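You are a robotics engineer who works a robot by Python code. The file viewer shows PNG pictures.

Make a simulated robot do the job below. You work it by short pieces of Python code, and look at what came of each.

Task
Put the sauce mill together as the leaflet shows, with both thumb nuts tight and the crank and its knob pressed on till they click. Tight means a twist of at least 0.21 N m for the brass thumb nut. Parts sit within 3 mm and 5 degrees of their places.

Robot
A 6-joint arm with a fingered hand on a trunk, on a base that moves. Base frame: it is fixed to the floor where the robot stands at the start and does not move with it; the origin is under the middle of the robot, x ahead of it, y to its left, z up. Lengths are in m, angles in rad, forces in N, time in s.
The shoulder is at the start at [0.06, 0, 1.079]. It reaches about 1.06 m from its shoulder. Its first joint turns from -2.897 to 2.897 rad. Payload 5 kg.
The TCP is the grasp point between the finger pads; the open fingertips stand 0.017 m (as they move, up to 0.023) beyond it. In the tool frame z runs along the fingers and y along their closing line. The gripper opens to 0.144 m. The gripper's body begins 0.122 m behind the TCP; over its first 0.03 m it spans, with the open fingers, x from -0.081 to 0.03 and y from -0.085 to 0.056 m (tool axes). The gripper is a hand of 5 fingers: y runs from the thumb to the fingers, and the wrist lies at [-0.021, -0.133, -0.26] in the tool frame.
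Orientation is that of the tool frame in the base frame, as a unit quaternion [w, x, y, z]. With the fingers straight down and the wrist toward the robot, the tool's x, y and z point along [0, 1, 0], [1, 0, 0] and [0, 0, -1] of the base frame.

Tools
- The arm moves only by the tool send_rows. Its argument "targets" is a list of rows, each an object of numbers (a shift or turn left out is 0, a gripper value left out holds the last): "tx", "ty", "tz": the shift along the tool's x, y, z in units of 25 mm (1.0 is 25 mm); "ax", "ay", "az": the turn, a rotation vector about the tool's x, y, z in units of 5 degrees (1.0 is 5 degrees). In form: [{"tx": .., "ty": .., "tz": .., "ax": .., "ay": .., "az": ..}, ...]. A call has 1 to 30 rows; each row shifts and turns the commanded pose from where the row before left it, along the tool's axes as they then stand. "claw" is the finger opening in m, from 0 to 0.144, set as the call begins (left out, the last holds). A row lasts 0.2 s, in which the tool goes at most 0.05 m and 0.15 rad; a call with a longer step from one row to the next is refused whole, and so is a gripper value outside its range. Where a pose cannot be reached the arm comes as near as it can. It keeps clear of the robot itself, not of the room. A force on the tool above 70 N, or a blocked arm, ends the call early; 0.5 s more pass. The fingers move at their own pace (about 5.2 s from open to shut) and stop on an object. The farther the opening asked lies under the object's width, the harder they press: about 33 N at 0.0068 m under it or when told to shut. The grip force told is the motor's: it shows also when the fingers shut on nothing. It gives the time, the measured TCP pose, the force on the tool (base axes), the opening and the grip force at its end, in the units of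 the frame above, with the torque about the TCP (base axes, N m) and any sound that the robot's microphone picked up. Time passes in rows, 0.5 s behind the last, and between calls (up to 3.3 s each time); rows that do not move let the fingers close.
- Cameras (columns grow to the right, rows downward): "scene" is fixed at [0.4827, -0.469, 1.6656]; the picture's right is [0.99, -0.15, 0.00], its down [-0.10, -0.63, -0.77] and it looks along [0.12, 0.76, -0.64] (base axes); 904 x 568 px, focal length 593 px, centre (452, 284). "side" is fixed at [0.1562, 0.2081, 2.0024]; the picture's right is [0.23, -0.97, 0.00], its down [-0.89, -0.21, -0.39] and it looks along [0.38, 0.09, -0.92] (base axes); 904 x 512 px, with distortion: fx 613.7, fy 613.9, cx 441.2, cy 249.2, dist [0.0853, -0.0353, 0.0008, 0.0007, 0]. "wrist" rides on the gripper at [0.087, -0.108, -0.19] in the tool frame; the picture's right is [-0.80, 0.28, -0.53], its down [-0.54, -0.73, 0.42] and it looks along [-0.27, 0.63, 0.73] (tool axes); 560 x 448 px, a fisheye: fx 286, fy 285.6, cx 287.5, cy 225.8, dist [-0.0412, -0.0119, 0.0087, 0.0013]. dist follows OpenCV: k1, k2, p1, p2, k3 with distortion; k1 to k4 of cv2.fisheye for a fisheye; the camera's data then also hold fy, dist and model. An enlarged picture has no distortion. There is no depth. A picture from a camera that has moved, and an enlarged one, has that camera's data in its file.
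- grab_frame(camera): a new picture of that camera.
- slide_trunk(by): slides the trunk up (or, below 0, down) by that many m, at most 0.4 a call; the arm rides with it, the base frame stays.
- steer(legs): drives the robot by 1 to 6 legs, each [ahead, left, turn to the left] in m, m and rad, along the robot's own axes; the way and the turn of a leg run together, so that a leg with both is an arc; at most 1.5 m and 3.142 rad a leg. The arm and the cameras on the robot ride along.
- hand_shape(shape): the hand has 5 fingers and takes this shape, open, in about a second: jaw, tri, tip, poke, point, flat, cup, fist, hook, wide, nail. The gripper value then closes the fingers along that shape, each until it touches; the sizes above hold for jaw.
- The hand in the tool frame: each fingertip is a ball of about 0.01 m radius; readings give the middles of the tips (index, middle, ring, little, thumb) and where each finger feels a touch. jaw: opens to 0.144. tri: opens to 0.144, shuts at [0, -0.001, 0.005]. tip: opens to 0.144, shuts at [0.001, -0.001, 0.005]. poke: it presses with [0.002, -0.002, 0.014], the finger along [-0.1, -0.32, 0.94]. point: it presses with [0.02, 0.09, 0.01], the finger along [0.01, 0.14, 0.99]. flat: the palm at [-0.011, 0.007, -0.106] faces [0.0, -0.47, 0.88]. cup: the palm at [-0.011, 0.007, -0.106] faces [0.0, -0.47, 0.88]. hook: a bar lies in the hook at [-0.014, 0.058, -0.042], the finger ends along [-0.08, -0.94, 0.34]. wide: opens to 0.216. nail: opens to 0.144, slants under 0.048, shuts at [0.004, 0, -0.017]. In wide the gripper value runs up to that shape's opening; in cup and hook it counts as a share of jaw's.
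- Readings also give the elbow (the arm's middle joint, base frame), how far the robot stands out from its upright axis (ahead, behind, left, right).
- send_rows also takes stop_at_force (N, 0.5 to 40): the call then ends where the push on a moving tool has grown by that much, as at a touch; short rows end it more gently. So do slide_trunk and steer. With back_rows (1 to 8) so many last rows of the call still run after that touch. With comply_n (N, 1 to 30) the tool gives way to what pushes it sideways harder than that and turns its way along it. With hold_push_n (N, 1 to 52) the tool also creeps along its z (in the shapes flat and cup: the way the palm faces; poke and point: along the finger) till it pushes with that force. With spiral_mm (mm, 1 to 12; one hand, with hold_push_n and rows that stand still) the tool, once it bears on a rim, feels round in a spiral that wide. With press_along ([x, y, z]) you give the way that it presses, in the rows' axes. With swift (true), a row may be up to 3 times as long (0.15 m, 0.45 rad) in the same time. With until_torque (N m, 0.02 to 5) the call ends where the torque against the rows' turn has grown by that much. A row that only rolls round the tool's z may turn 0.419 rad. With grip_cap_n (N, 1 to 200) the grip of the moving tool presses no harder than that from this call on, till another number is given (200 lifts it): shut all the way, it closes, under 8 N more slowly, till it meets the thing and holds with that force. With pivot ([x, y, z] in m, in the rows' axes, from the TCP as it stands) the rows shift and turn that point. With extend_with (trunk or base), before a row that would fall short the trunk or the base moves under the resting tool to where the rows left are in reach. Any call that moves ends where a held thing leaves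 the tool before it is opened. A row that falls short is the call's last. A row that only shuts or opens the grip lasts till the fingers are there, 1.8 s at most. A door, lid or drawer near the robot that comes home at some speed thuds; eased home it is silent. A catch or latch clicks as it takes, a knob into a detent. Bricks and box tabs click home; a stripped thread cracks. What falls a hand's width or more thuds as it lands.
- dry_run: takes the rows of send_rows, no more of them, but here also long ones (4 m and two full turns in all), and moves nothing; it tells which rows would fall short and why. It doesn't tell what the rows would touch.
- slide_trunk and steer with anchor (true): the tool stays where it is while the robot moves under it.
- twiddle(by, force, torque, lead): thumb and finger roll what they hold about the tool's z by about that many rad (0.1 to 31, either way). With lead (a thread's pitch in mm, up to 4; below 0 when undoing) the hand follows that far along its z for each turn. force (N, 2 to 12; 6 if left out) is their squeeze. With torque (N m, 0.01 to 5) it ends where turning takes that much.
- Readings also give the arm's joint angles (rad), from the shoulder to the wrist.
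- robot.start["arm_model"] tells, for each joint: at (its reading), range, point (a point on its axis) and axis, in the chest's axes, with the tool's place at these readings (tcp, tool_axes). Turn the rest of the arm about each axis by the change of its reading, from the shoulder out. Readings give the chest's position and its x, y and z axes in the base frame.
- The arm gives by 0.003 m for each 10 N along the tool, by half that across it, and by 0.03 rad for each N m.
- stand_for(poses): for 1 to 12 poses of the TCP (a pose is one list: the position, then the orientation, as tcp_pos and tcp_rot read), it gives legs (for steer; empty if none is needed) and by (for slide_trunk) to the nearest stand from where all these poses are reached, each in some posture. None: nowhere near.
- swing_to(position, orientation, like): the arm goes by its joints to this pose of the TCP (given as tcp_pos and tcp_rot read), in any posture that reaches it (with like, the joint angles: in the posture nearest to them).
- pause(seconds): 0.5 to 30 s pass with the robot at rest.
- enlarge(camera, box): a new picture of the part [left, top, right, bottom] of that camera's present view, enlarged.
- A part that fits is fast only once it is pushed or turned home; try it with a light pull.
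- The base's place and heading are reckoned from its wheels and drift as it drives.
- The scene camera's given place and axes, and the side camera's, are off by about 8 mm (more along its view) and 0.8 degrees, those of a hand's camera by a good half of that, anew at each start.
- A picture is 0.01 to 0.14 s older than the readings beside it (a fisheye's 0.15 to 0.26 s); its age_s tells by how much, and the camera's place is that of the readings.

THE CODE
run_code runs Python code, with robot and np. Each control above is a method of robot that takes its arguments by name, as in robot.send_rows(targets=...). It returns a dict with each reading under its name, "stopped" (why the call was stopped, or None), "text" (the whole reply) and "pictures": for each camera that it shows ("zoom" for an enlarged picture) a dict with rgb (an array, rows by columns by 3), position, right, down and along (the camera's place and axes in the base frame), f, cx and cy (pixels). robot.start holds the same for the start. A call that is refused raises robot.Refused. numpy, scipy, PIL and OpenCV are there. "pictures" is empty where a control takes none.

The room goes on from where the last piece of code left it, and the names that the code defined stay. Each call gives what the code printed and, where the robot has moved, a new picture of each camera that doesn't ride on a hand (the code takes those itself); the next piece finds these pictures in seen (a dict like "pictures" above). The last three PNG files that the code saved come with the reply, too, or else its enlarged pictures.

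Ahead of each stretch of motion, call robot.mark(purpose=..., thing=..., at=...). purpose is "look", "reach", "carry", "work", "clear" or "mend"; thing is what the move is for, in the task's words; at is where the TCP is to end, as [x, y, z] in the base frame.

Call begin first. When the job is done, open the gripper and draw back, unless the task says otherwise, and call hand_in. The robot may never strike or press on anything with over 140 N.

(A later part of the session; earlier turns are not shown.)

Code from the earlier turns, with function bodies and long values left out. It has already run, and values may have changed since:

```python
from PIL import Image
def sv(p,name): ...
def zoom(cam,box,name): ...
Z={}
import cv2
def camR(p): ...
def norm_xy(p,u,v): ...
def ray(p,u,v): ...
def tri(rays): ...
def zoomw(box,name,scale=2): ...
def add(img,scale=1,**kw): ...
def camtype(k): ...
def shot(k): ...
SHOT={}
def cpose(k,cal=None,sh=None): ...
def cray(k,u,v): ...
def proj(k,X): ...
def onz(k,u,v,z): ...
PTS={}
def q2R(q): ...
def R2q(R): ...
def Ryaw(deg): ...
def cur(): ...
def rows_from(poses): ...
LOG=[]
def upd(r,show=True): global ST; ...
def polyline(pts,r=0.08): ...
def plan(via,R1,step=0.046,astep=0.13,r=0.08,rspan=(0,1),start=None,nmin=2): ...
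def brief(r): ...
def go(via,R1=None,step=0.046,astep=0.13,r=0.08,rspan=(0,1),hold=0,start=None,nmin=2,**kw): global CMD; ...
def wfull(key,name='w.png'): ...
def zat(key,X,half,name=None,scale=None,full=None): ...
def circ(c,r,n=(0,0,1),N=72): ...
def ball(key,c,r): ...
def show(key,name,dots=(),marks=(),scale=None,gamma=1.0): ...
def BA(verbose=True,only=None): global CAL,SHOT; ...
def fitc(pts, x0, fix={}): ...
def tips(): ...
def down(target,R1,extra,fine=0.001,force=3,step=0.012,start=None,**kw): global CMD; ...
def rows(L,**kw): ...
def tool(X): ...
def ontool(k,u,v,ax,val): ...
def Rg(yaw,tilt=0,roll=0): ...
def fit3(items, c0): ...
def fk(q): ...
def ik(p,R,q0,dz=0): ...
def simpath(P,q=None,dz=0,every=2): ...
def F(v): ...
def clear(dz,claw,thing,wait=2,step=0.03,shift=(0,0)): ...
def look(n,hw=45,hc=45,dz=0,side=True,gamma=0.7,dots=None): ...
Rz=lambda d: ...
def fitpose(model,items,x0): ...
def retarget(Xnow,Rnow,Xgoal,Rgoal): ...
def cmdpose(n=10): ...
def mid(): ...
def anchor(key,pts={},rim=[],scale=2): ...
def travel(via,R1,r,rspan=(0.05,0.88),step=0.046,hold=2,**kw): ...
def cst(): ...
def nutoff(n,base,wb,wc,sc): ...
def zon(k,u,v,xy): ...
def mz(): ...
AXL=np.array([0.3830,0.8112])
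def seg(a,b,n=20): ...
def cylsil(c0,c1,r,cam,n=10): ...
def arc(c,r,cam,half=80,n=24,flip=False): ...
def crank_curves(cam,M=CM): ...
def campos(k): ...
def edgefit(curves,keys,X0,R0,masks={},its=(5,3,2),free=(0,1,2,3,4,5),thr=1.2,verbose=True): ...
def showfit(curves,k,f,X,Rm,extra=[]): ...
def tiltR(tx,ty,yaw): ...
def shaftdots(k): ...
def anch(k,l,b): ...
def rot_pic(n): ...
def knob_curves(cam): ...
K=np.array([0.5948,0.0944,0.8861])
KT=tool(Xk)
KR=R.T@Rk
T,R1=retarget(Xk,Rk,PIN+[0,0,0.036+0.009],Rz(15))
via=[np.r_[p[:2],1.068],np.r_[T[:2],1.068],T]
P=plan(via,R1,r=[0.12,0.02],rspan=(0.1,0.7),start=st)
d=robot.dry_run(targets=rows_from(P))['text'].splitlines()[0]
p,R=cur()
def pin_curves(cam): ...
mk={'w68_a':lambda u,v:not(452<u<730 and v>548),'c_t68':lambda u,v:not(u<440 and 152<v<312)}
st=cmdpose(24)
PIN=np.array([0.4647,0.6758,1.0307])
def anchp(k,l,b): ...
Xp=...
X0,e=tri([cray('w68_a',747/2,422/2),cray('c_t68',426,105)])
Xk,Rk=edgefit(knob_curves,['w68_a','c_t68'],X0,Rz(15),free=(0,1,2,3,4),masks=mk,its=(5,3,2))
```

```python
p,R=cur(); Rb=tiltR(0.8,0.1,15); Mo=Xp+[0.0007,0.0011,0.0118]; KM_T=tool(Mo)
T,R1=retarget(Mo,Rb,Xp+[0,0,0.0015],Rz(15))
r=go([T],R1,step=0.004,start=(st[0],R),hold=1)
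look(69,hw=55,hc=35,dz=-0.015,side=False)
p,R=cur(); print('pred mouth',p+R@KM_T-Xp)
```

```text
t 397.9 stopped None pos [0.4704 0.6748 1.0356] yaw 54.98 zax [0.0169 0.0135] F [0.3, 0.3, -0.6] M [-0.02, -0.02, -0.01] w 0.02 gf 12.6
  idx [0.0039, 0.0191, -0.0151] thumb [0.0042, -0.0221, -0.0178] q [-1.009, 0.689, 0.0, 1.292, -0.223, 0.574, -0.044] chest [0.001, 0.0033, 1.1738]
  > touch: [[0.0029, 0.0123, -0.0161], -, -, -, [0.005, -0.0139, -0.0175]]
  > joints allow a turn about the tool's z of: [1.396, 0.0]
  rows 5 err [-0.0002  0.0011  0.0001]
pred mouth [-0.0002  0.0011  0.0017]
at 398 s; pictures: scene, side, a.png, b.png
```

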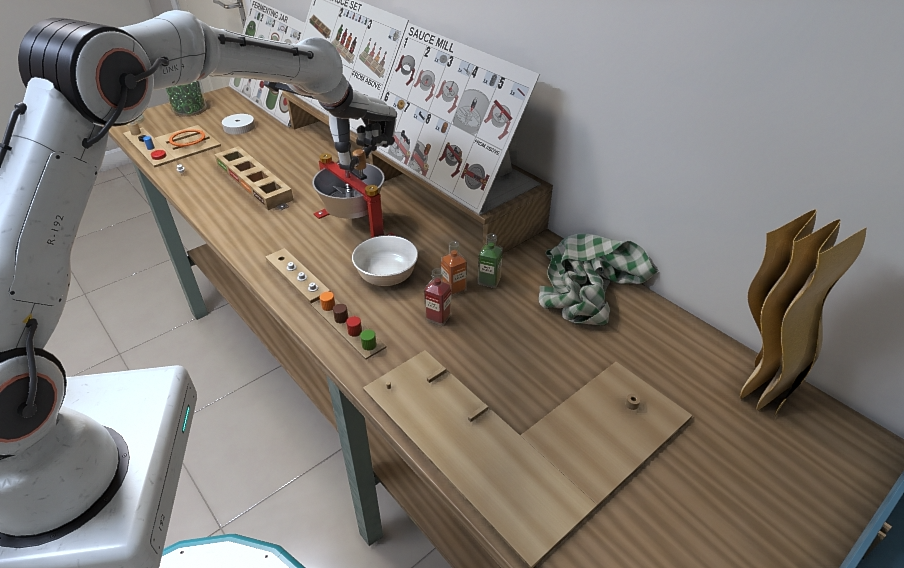

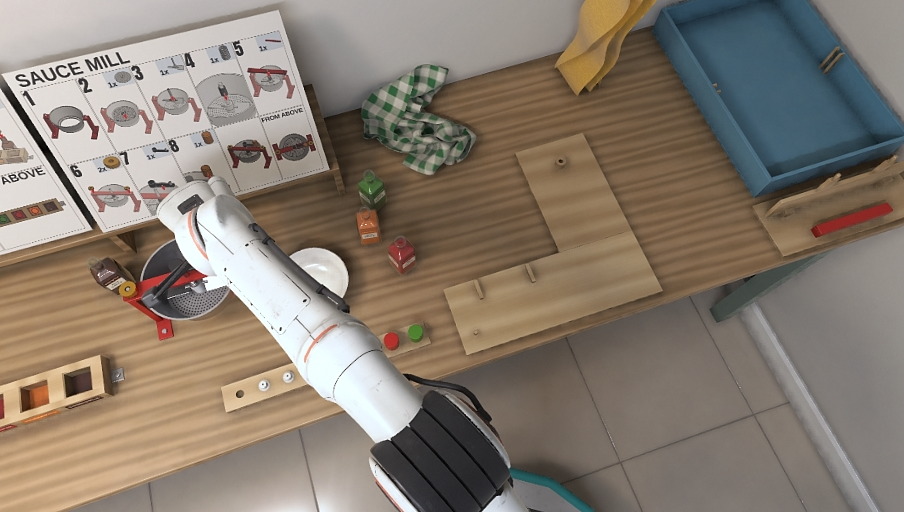

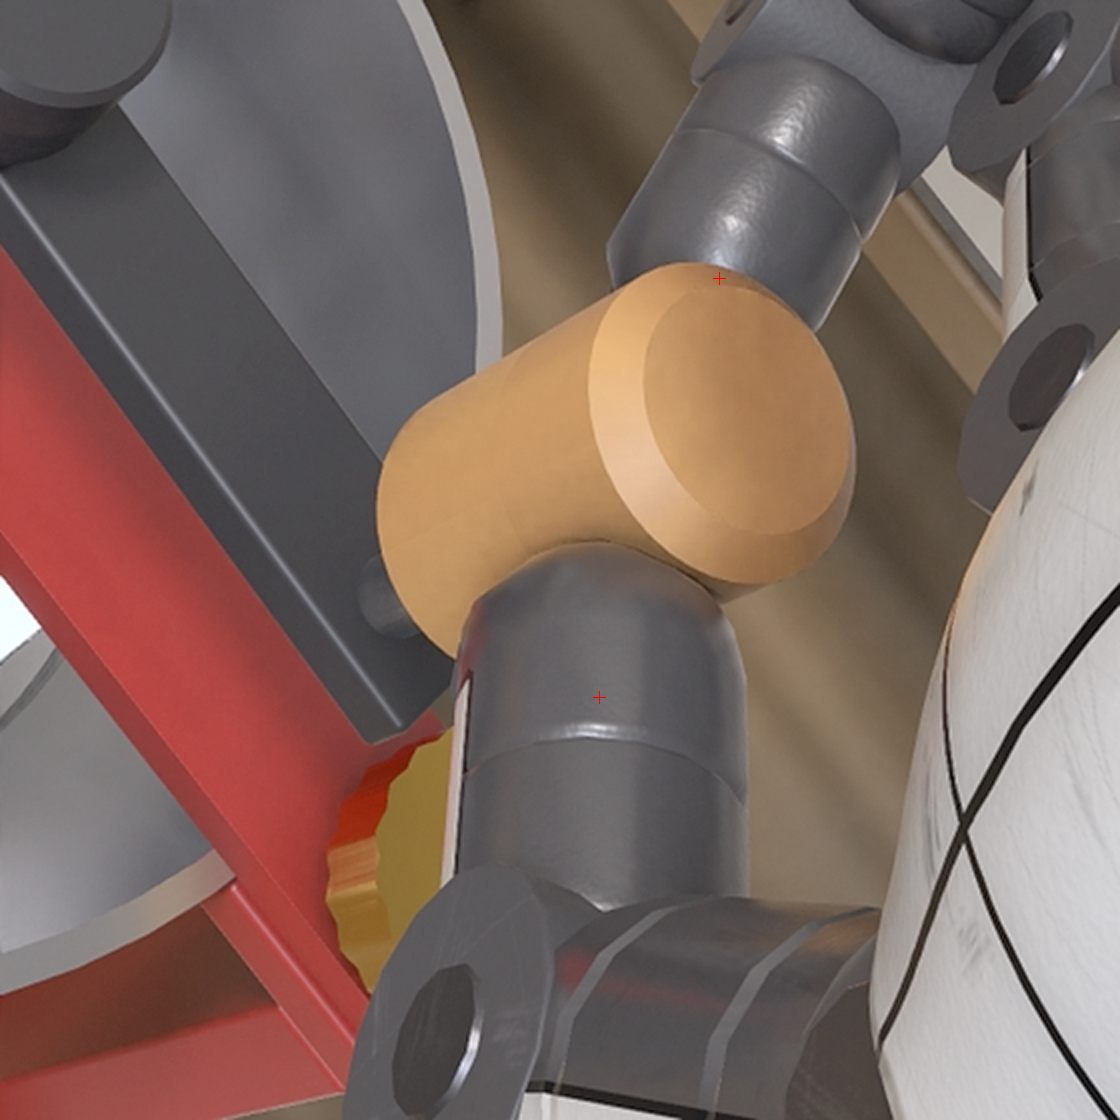

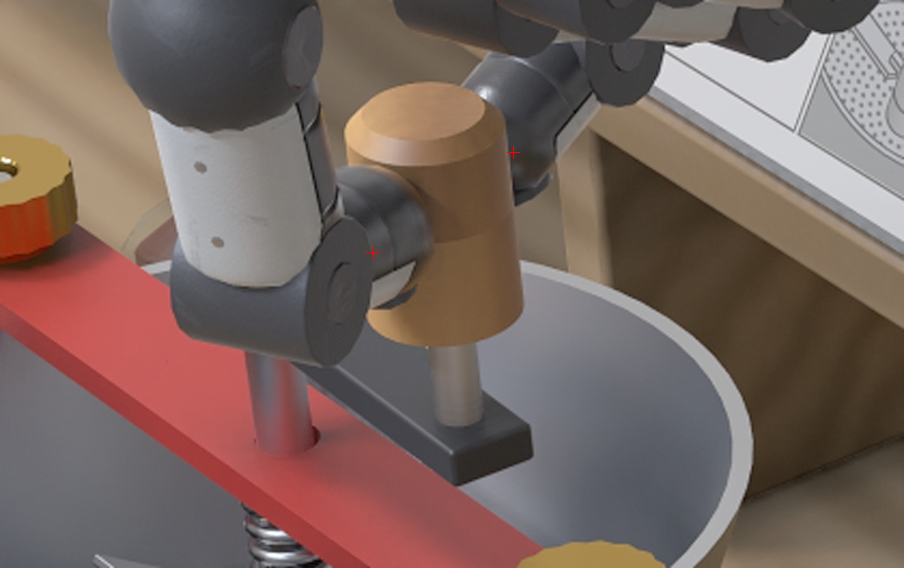

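```python
anchp('w69_a',359,638)
X0,e=tri([cray('w69_a',747/2,410/2),cray('c_t69',423,111)]); print(X0,e)
mk={'w69_a':lambda u,v:not(452<u<730 and v>538),'c_t69':lambda u,v:not(u<436 and 158<v<318)}
Xk,Rk=edgefit(knob_curves,['w69_a','c_t69'],X0,Rz(15),free=(0,1,2,3,4),masks=mk,its=(5,3,2)); off=Xk+Rk@[0,0,-.036]-Xp; print('mouth',off)
if np.linalg.norm(off[:2])<0.0013:
    p,R=cur(); T=p-np.r_[off[:2]*0.7,0]
    robot.mark(purpose='work',thing='knob',at=F(T-[0,0,off[2]+0.018]))
    P=[(p,R)]+[(T-[0,0,z],R) for z in (0.0005,0.0015,0.003,0.005,0.0075,0.010,0.0125,0.015,0.017,0.0185,0.020,0.021,0.022,0.023,0.024)]
    r=rows(rows_from(P),stop_at_force=7); print('down',cur()[0]-p)
    look(70,hw=55,hc=35,dz=-0.015,side=False)
```

```text
shot [ 0.0006 -0.0001  0.0001  0.0007  0.0026 -0.0006] res [-0.   0.2  0. ]
[0.4643 0.6767 1.0681] [np.float64(3.9952129706446165e-05), np.float64(3.995212970640271e-05)]
X [0.4645 0.6769 1.068 ] tilt [0.26 0.38] yaw 15.00 n 171 med 0.51 sd [0.     0.     0.     0.0022 0.0022]
mouth [-0.0004  0.0008  0.0016]
t 401.4 stopped None pos [0.4711 0.6727 1.0136] yaw 54.95 zax [0.0276 0.0144] F [1.0, -2.0, 6.1] M [0.06, 0.03, -0.02] w 0.0207 gf 13.2
  idx [0.004, 0.0178, -0.0171] thumb [0.0043, -0.0229, -0.0194] q [-1.009, 0.707, 0.0, 1.318, -0.229, 0.517, -0.014] chest [0.001, 0.0016, 1.1737]
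  > touch: [[0.0029, 0.0112, -0.0172], -, -, -, [0.0051, -0.0146, -0.0187]]
  > joints allow a turn about the tool's z of: [1.396, 0.0]
  > heard: snap
down [ 0.0007 -0.0021 -0.022 ]
at 401 s; pictures: scene, side, a.png, b.png
```

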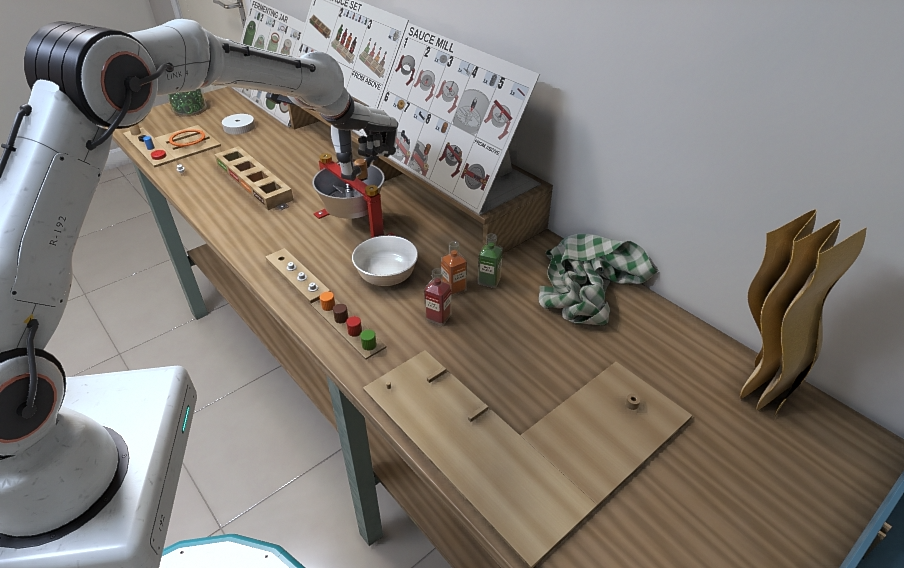

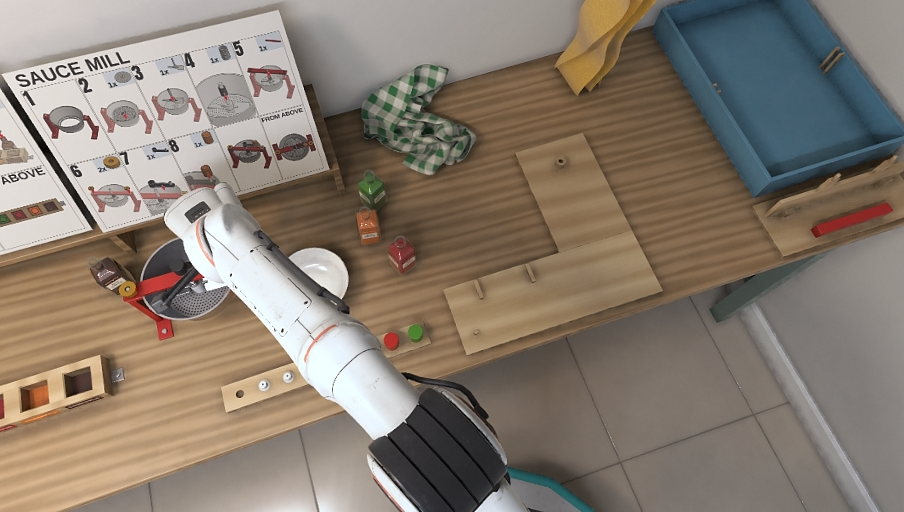

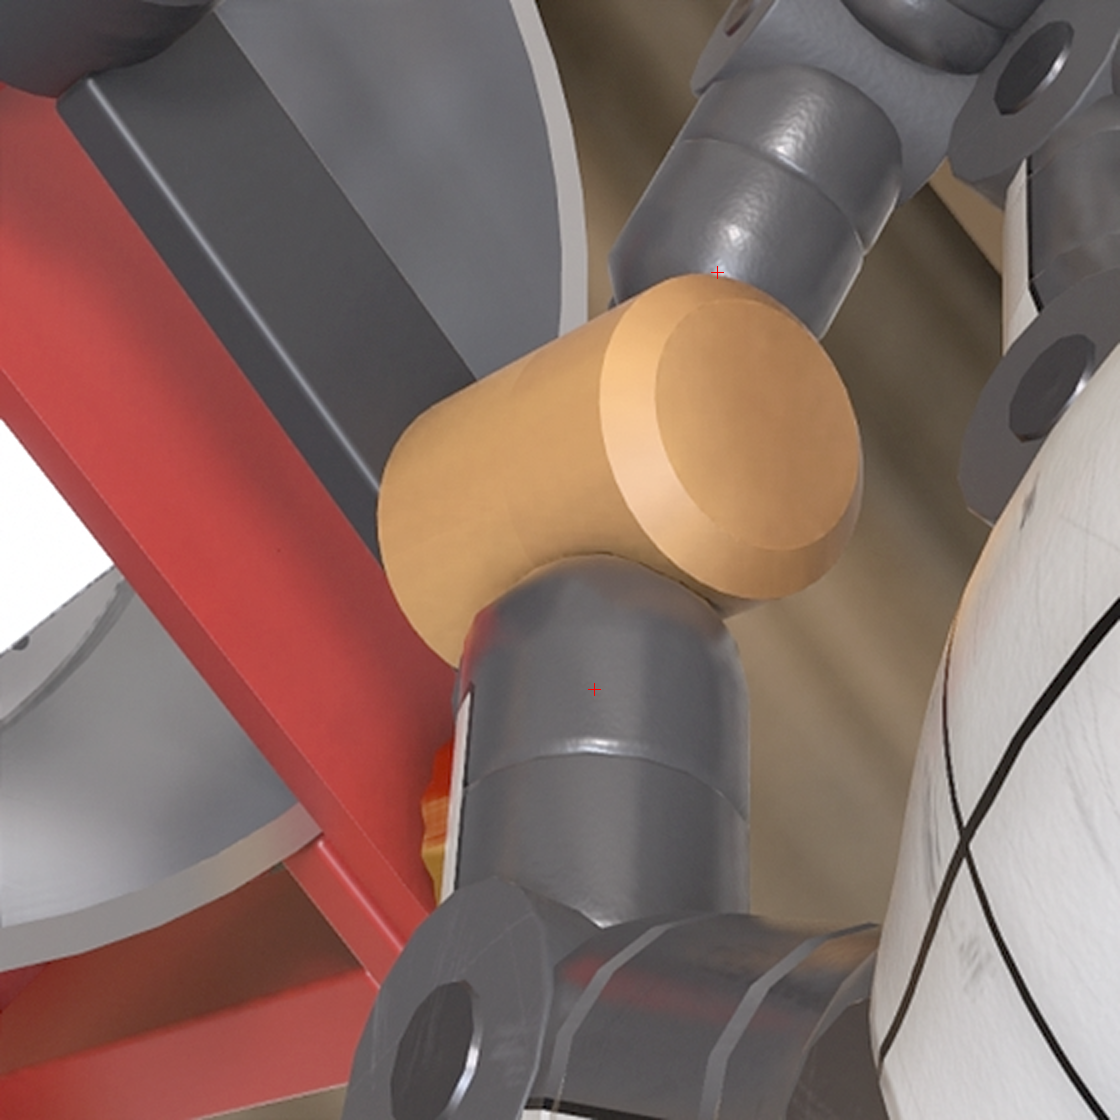

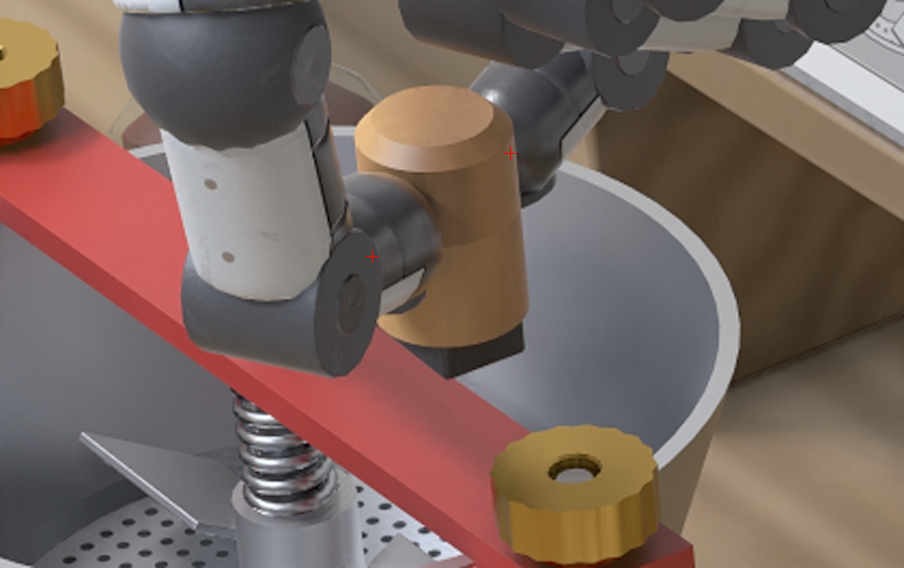

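```python
p,R=cur(); st=cmdpose(24)
def kn_pic(n): zat(n,np.array([0.455,0.69,1.0]),36)
kn_pic('c_k0')
up=p[2]+0.0052-st[0][2]; print('up',up)
P=[(p+[0,0,z],R) for z in np.linspace(0,up,7)]
r=rows(rows_from(P)+[{'tx':0.}]*2,stop_at_force=10); print(cur()[0]-p)
kn_pic('c_k1')
im=np.hstack([Z[k]['rgb'][:,200:680] for k in('c_k0','c_k1')]); im=(255*(im/255.)**0.6).astype(np.uint8)
Image.fromarray(cv2.resize(im,None,fx=1.6,fy=1.6,interpolation=cv2.INTER_CUBIC)).save('c.png')
```

```text
cmd-meas [ 0.0002  0.0002 -0.0026  0.0011 -0.0028 -0.0029] rms 0.00037
up 0.007794546291722382
t 403.2 stopped None pos [0.4704 0.6741 1.018 ] yaw 55.10 zax [0.0271 0.0062] F [-1.8, 2.5, -3.9] M [-0.06, 0.0, 0.02] w 0.0196 gf 12.6
  idx [0.0039, 0.019, -0.0162] thumb [0.0044, -0.0233, -0.0176] q [-1.009, 0.702, 0.0, 1.316, -0.236, 0.531, -0.017] chest [0.0002, 0.0036, 1.1745]
  > mean force: [-1.08, 2.27, -3.39]
  > touch: [[0.0041, 0.0122, -0.0161], -, -, -, [0.0055, -0.0137, -0.018]]
  > joints allow a turn about the tool's z of: [1.396, 0.0]
[-0.0007  0.0014  0.0044]
at 403 s; pictures: scene, side, c.png
```

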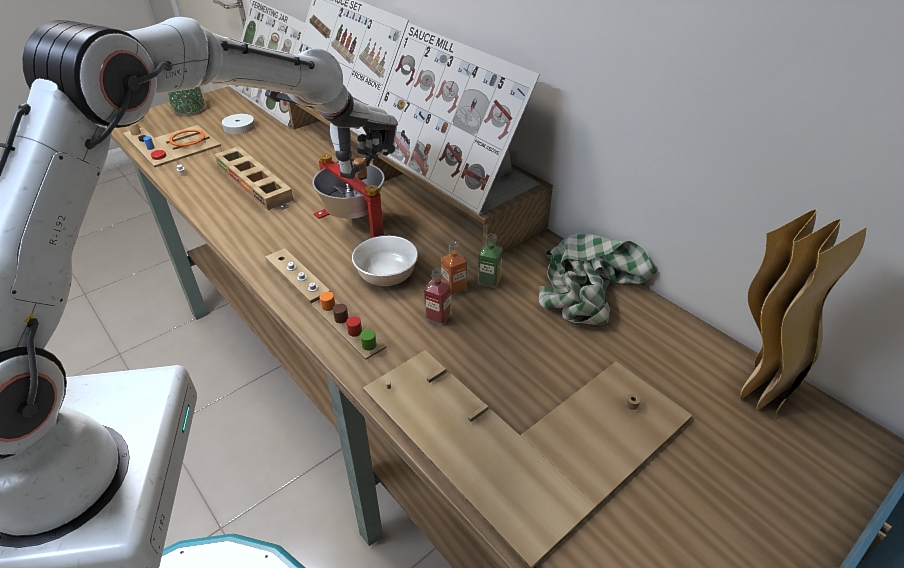

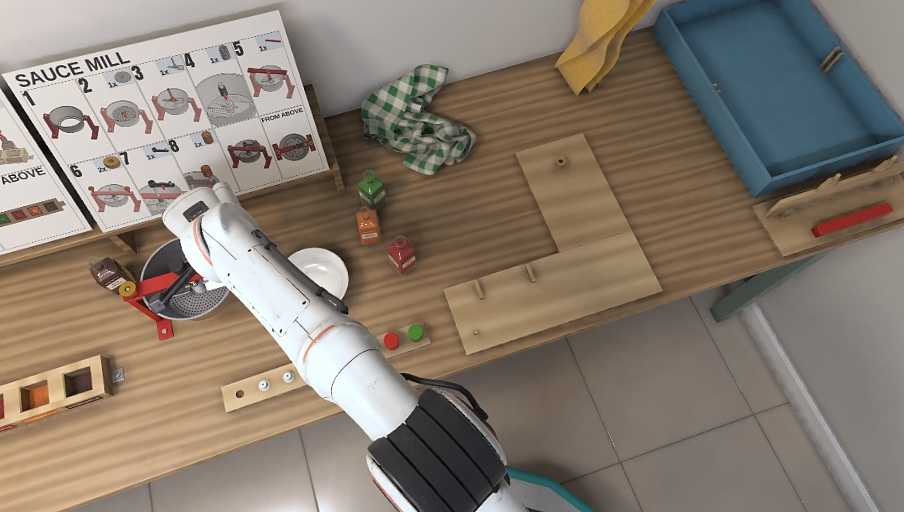

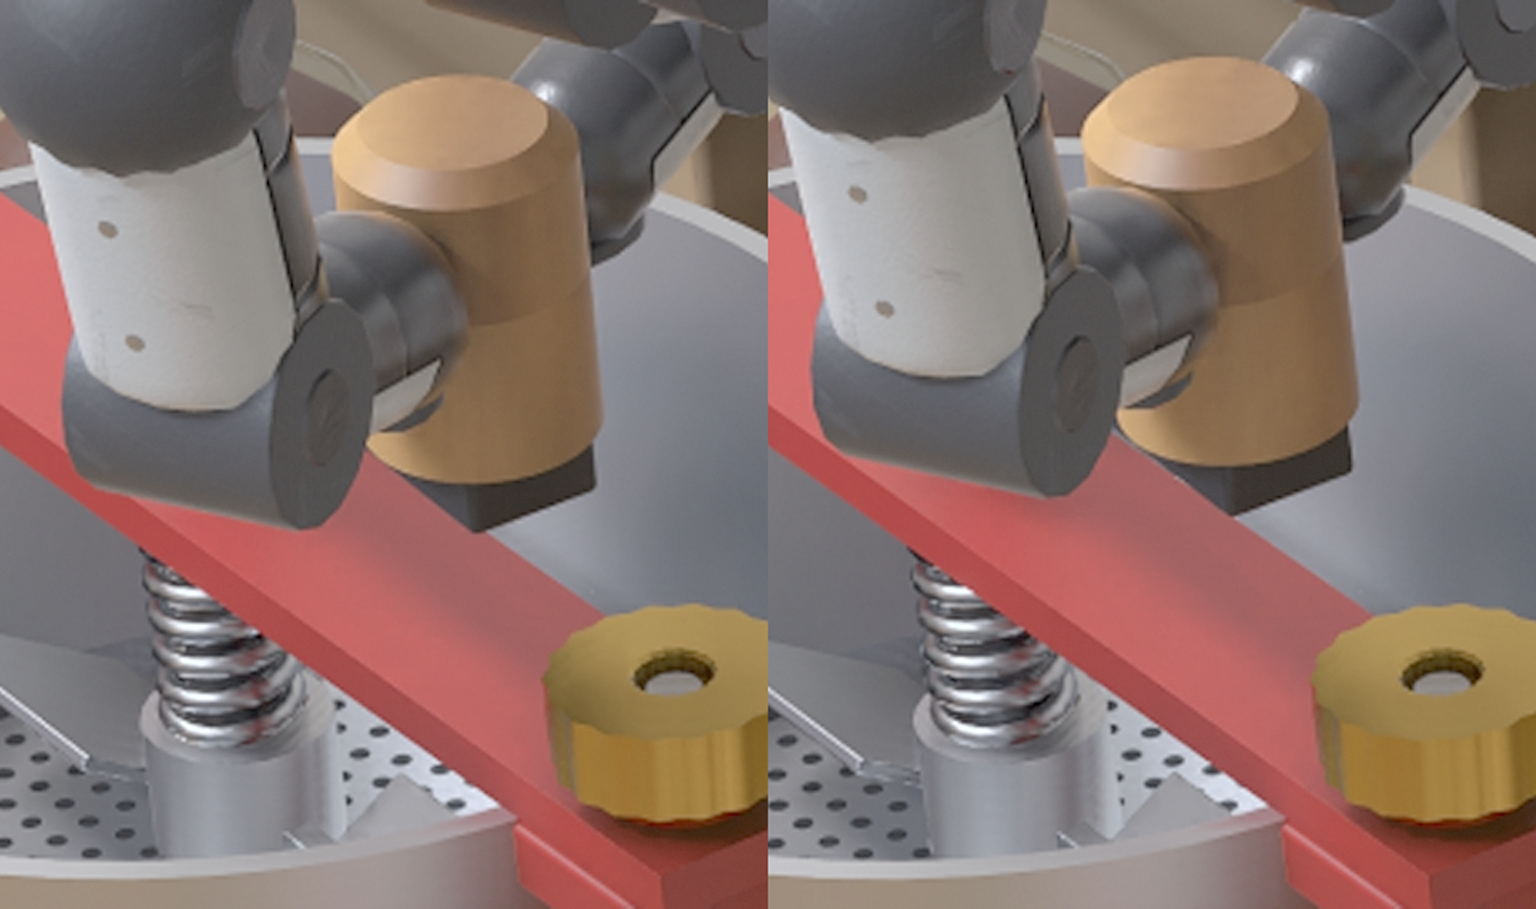

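```python
def azim(k,a,b,z):
    A=onz(k,*a,z); B=onz(k,*b,z); return np.degrees(np.arctan2(*(B-A)[1::-1])).round(1)
print('cross pin',azim('s_cr2',(333,1043-568),(530,985-568),0.925),'bar',azim('s_cr2',(370,1005-568),(770,880-568),0.9786),'crank',azim('s_cr2',(335,826-568),(668,739-568),1.012))
print('cross pin w64',azim('w64_a',(131/2,486/2),(183/2,866/2),0.925),'bar',azim('w64_a',(185/2,0),(362/2,1120/2),0.9786))
X=onz('c_k1',200+(1202-768)/1.6,103/1.6,1.0495); print(X,np.degrees(np.arctan2(X[1]-0.732,X[0]-0.4324)))
```

```text
cross pin -58.6 bar -57.4 crank -60.3
cross pin w64 -57.6 bar -57.5
[0.4639 0.6746 1.0495] -61.189422205165144
at 403 s; pictures: none, as the robot has not moved
```

```python
p,R=cur()
d=np.array([0.0015,0.0010,-0.0028])
r=rows(rows_from([(p,R),(p+d/2,R),(p+d,R)]))
T=np.array([0.53,0.48,1.10]); robot.mark(purpose='clear',thing='knob',at=F(T))
p,R=cur()
P=plan([np.r_[p[:2],1.10],T],R,step=0.035,r=0.04)
L=[{'tx':0.}]*4+rows_from(P); d=robot.dry_run(targets=L)['text'].splitlines()[0]; print(len(L),d); assert d.startswith('every')
r=rows(L,claw=0.046)
zat('c_end',np.array([0.435,0.73,0.96]),75); zat('s_end',np.array([0.435,0.73,0.97]),95)
show('c_end','a.png',gamma=0.7); show('s_end','b.png',gamma=0.7)
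a=robot.start['pictures']['side']['rgb']; b=robot.grab_frame(camera='side')['pictures']['side']['rgb']
Image.fromarray(np.vstack([a,b])).save('c.png')
```

```text
t 404.1 stopped None pos [0.473  0.674  1.0157] yaw 55.10 zax [0.0277 0.0081] F [-1.1, -0.4, -1.2] M [-0.05, 0.03, 0.03] w 0.02 gf 13.3
  idx [0.0039, 0.019, -0.0162] thumb [0.0044, -0.0233, -0.0176] q [-1.007, 0.712, 0.0, 1.304, -0.23, 0.531, -0.023] chest [0.0002, 0.0032, 1.1746]
  > touch: [[0.0033, 0.0119, -0.0162], -, -, -, [0.0053, -0.0144, -0.0179]]
  > joints allow a turn about the tool's z of: [1.396, 0.0]
16 every row is in reach
t 408.7 stopped None pos [0.5294 0.4776 1.0989] yaw 54.99 zax [0.027  0.0124] F [0.1, 0.4, -0.1] M [-0.02, 0.01, 0.01] w 0.0437 gf 0.1
  idx [0.0024, 0.0335, -0.0163] thumb [0.0031, -0.0343, -0.0169] q [-0.719, 0.316, 0.0, 1.698, 0.155, 0.562, -0.607] chest [0.0019, 0.0015, 1.1733]
  > joints allow a turn about the tool's z of: [0.0, -1.745]
at 409 s; pictures: scene, side, a.png, b.png, c.png
```

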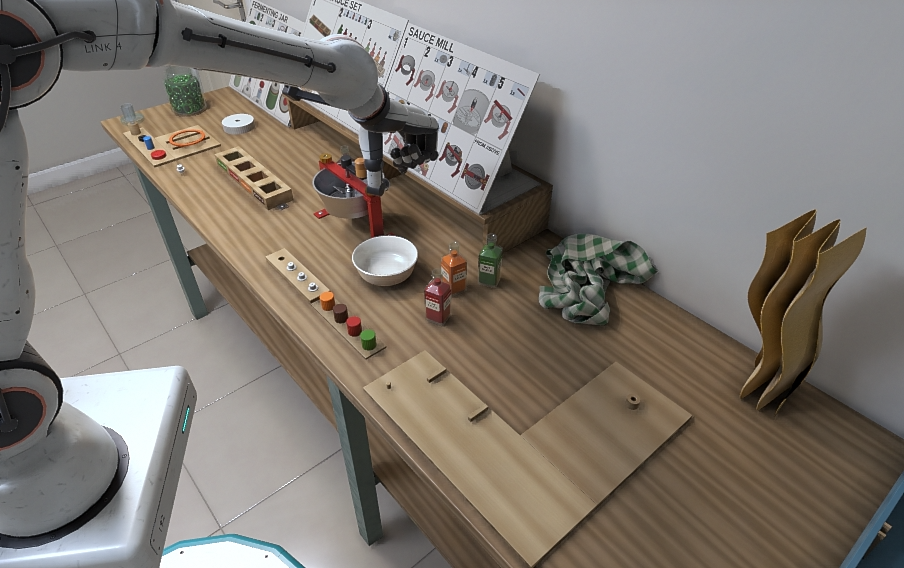

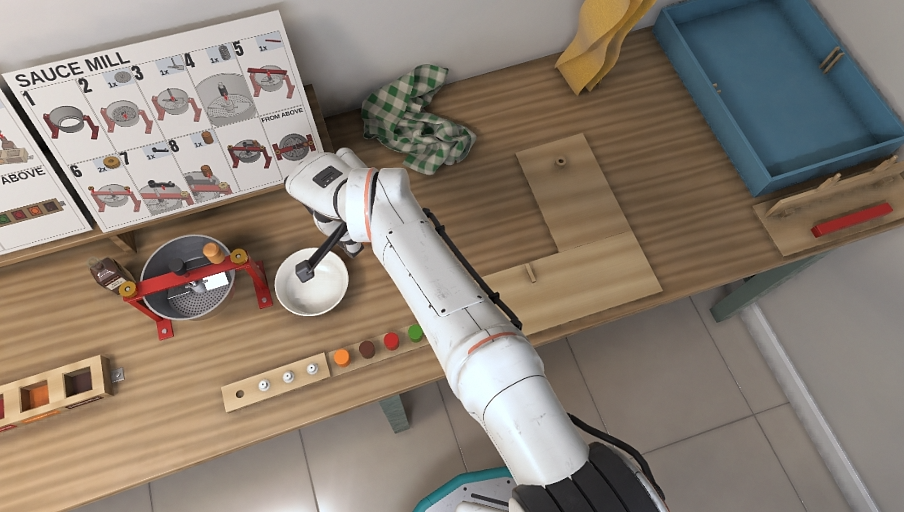

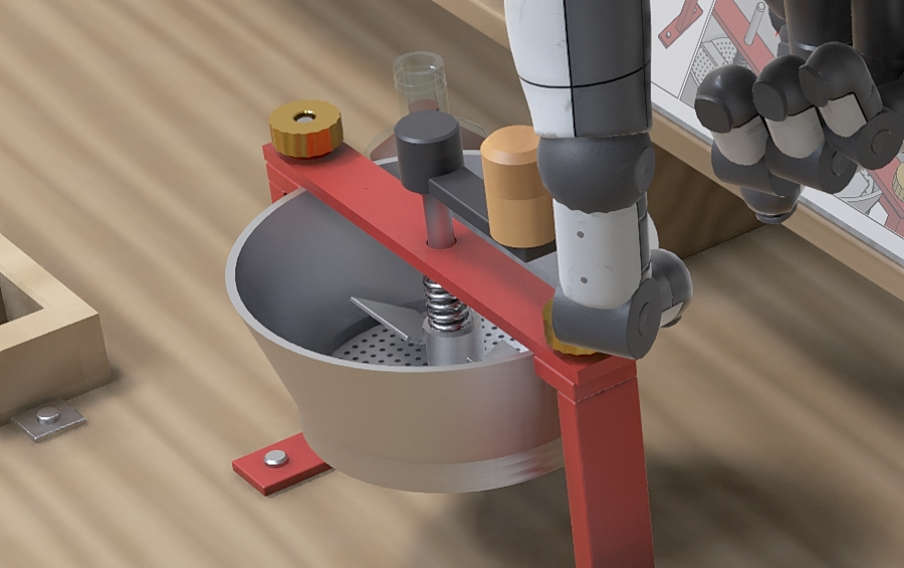

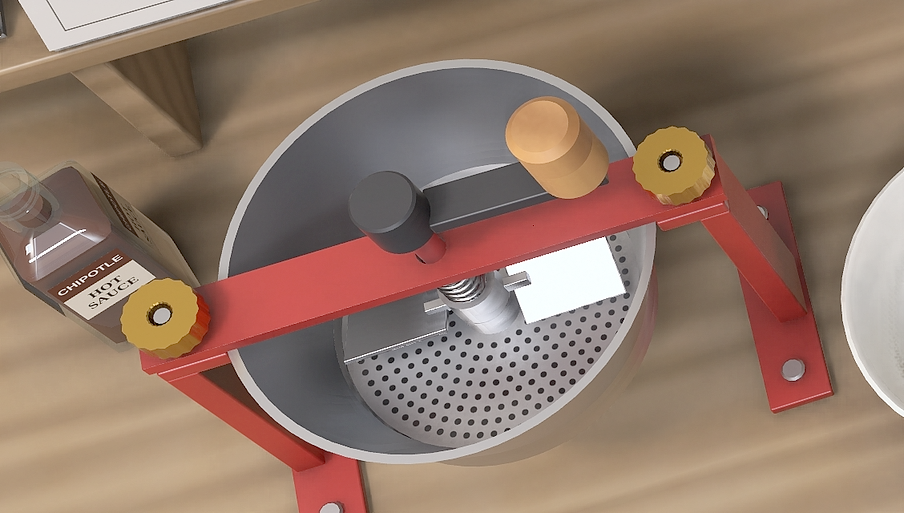

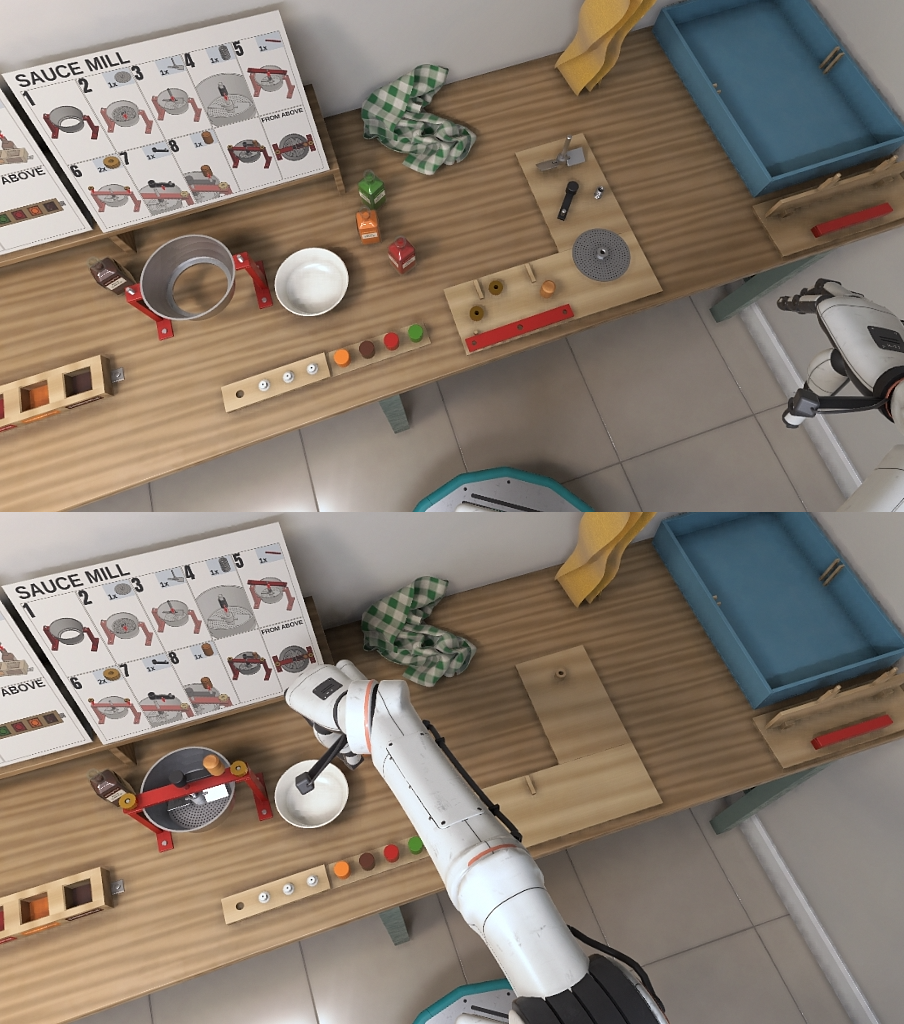

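```python
zat('c_e2',np.array([0.45,0.703,1.02]),35); zat('s_e2',np.array([0.45,0.703,1.015]),50)
X0,e=tri([cray('c_end',517,139),cray('s_end',541,127)]); H0,e2=tri([cray('c_end',427,125),cray('s_end',382,200)]); print(X0,H0)
uK=proj('c_e2',X0)[0]
Xk,Rk=edgefit(knob_curves,['c_e2','s_e2'],X0,np.eye(3),free=(0,1,2,3,4),masks={'c_e2':lambda u,v:u<uK[0]+35},its=(6,3,2))
print('knob az',np.degrees(np.arctan2(*(Xk-H0)[1::-1])),'radius',np.linalg.norm((Xk-H0)[:2]),'knob foot over arm',Xk[2]-0.036-(H0[2]-0.015))
print('nut L',tri([cray('c_end',305,118),cray('s_end',160,316)])[0],'nut R',zon('s_end',670,162,PTS['studR'][:2]),zon('s_end',160,316,PTS['studL'][:2]))
zat('c_m3',np.r_[AXL,0.988],18)
a=np.hstack([Z[k]['rgb'][180:400,360:600] for k in('c_m2','c_m3')]); b=np.hstack([Z[k]['rgb'][100:320,664:904] for k in('s_cr2','s_e2')])
im=np.vstack([a,b]); Image.fromarray(cv2.resize((255*(im/255.)**0.7).astype(np.uint8),None,fx=2.2,fy=2.2,interpolation=cv2.INTER_CUBIC)).save('a.png')
rot_pic('c_p2'); im=np.hstack([Z[k]['rgb'][:,230:700] for k in('c_p0','c_p2')]); im=(255*(im/255.)**0.6).astype(np.uint8)
Image.fromarray(cv2.resize(im,None,fx=1.6,fy=1.6,interpolation=cv2.INTER_CUBIC)).save('b.png')
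print([ (s['t'],l) for s in LOG for l in s['text'].splitlines() if l.startswith('heard')])
```

```text
[0.4666 0.6759 1.0488] [0.4336 0.7312 1.0275]
X [0.4668 0.6765 1.0484] tilt [ 0.21 -0.08] yaw 0.00 n 178 med 0.48 sd [0.     0.0001 0.0001 0.002  0.0023]
knob az -58.71908127710317 radius 0.06395254858640408 knob foot over arm -6.730415703004589e-05
nut L [0.3832 0.812  0.9911] nut R (np.float64(0.9926), np.float64(0.0004)) (np.float64(0.9915), np.float64(0.0005))
[(378.4, 'heard: snap'), (401.4, 'heard: snap')]
at 409 s; pictures: a.png, b.png
```

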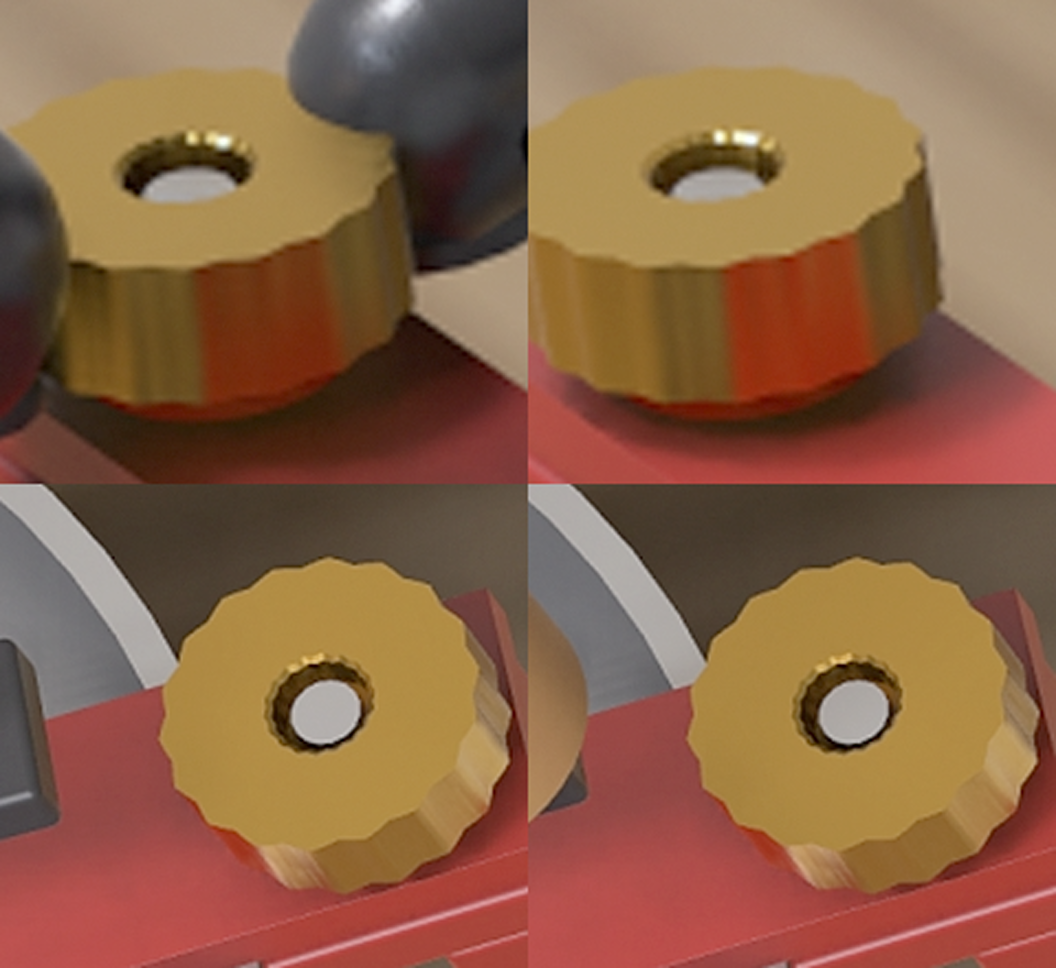

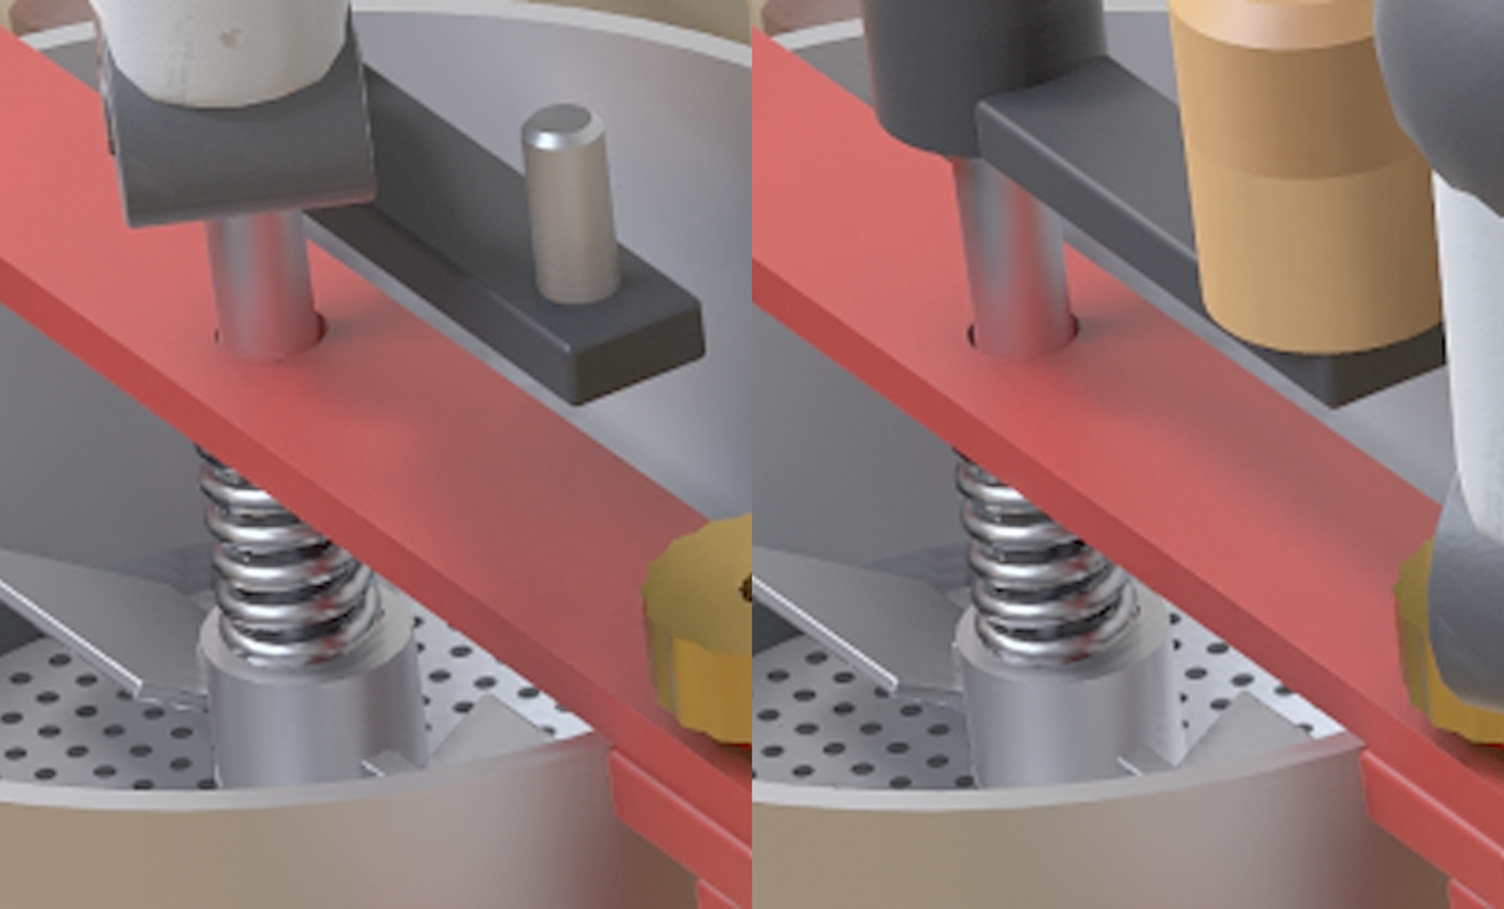

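Request:
hand_in()

```text
Handed in.
```

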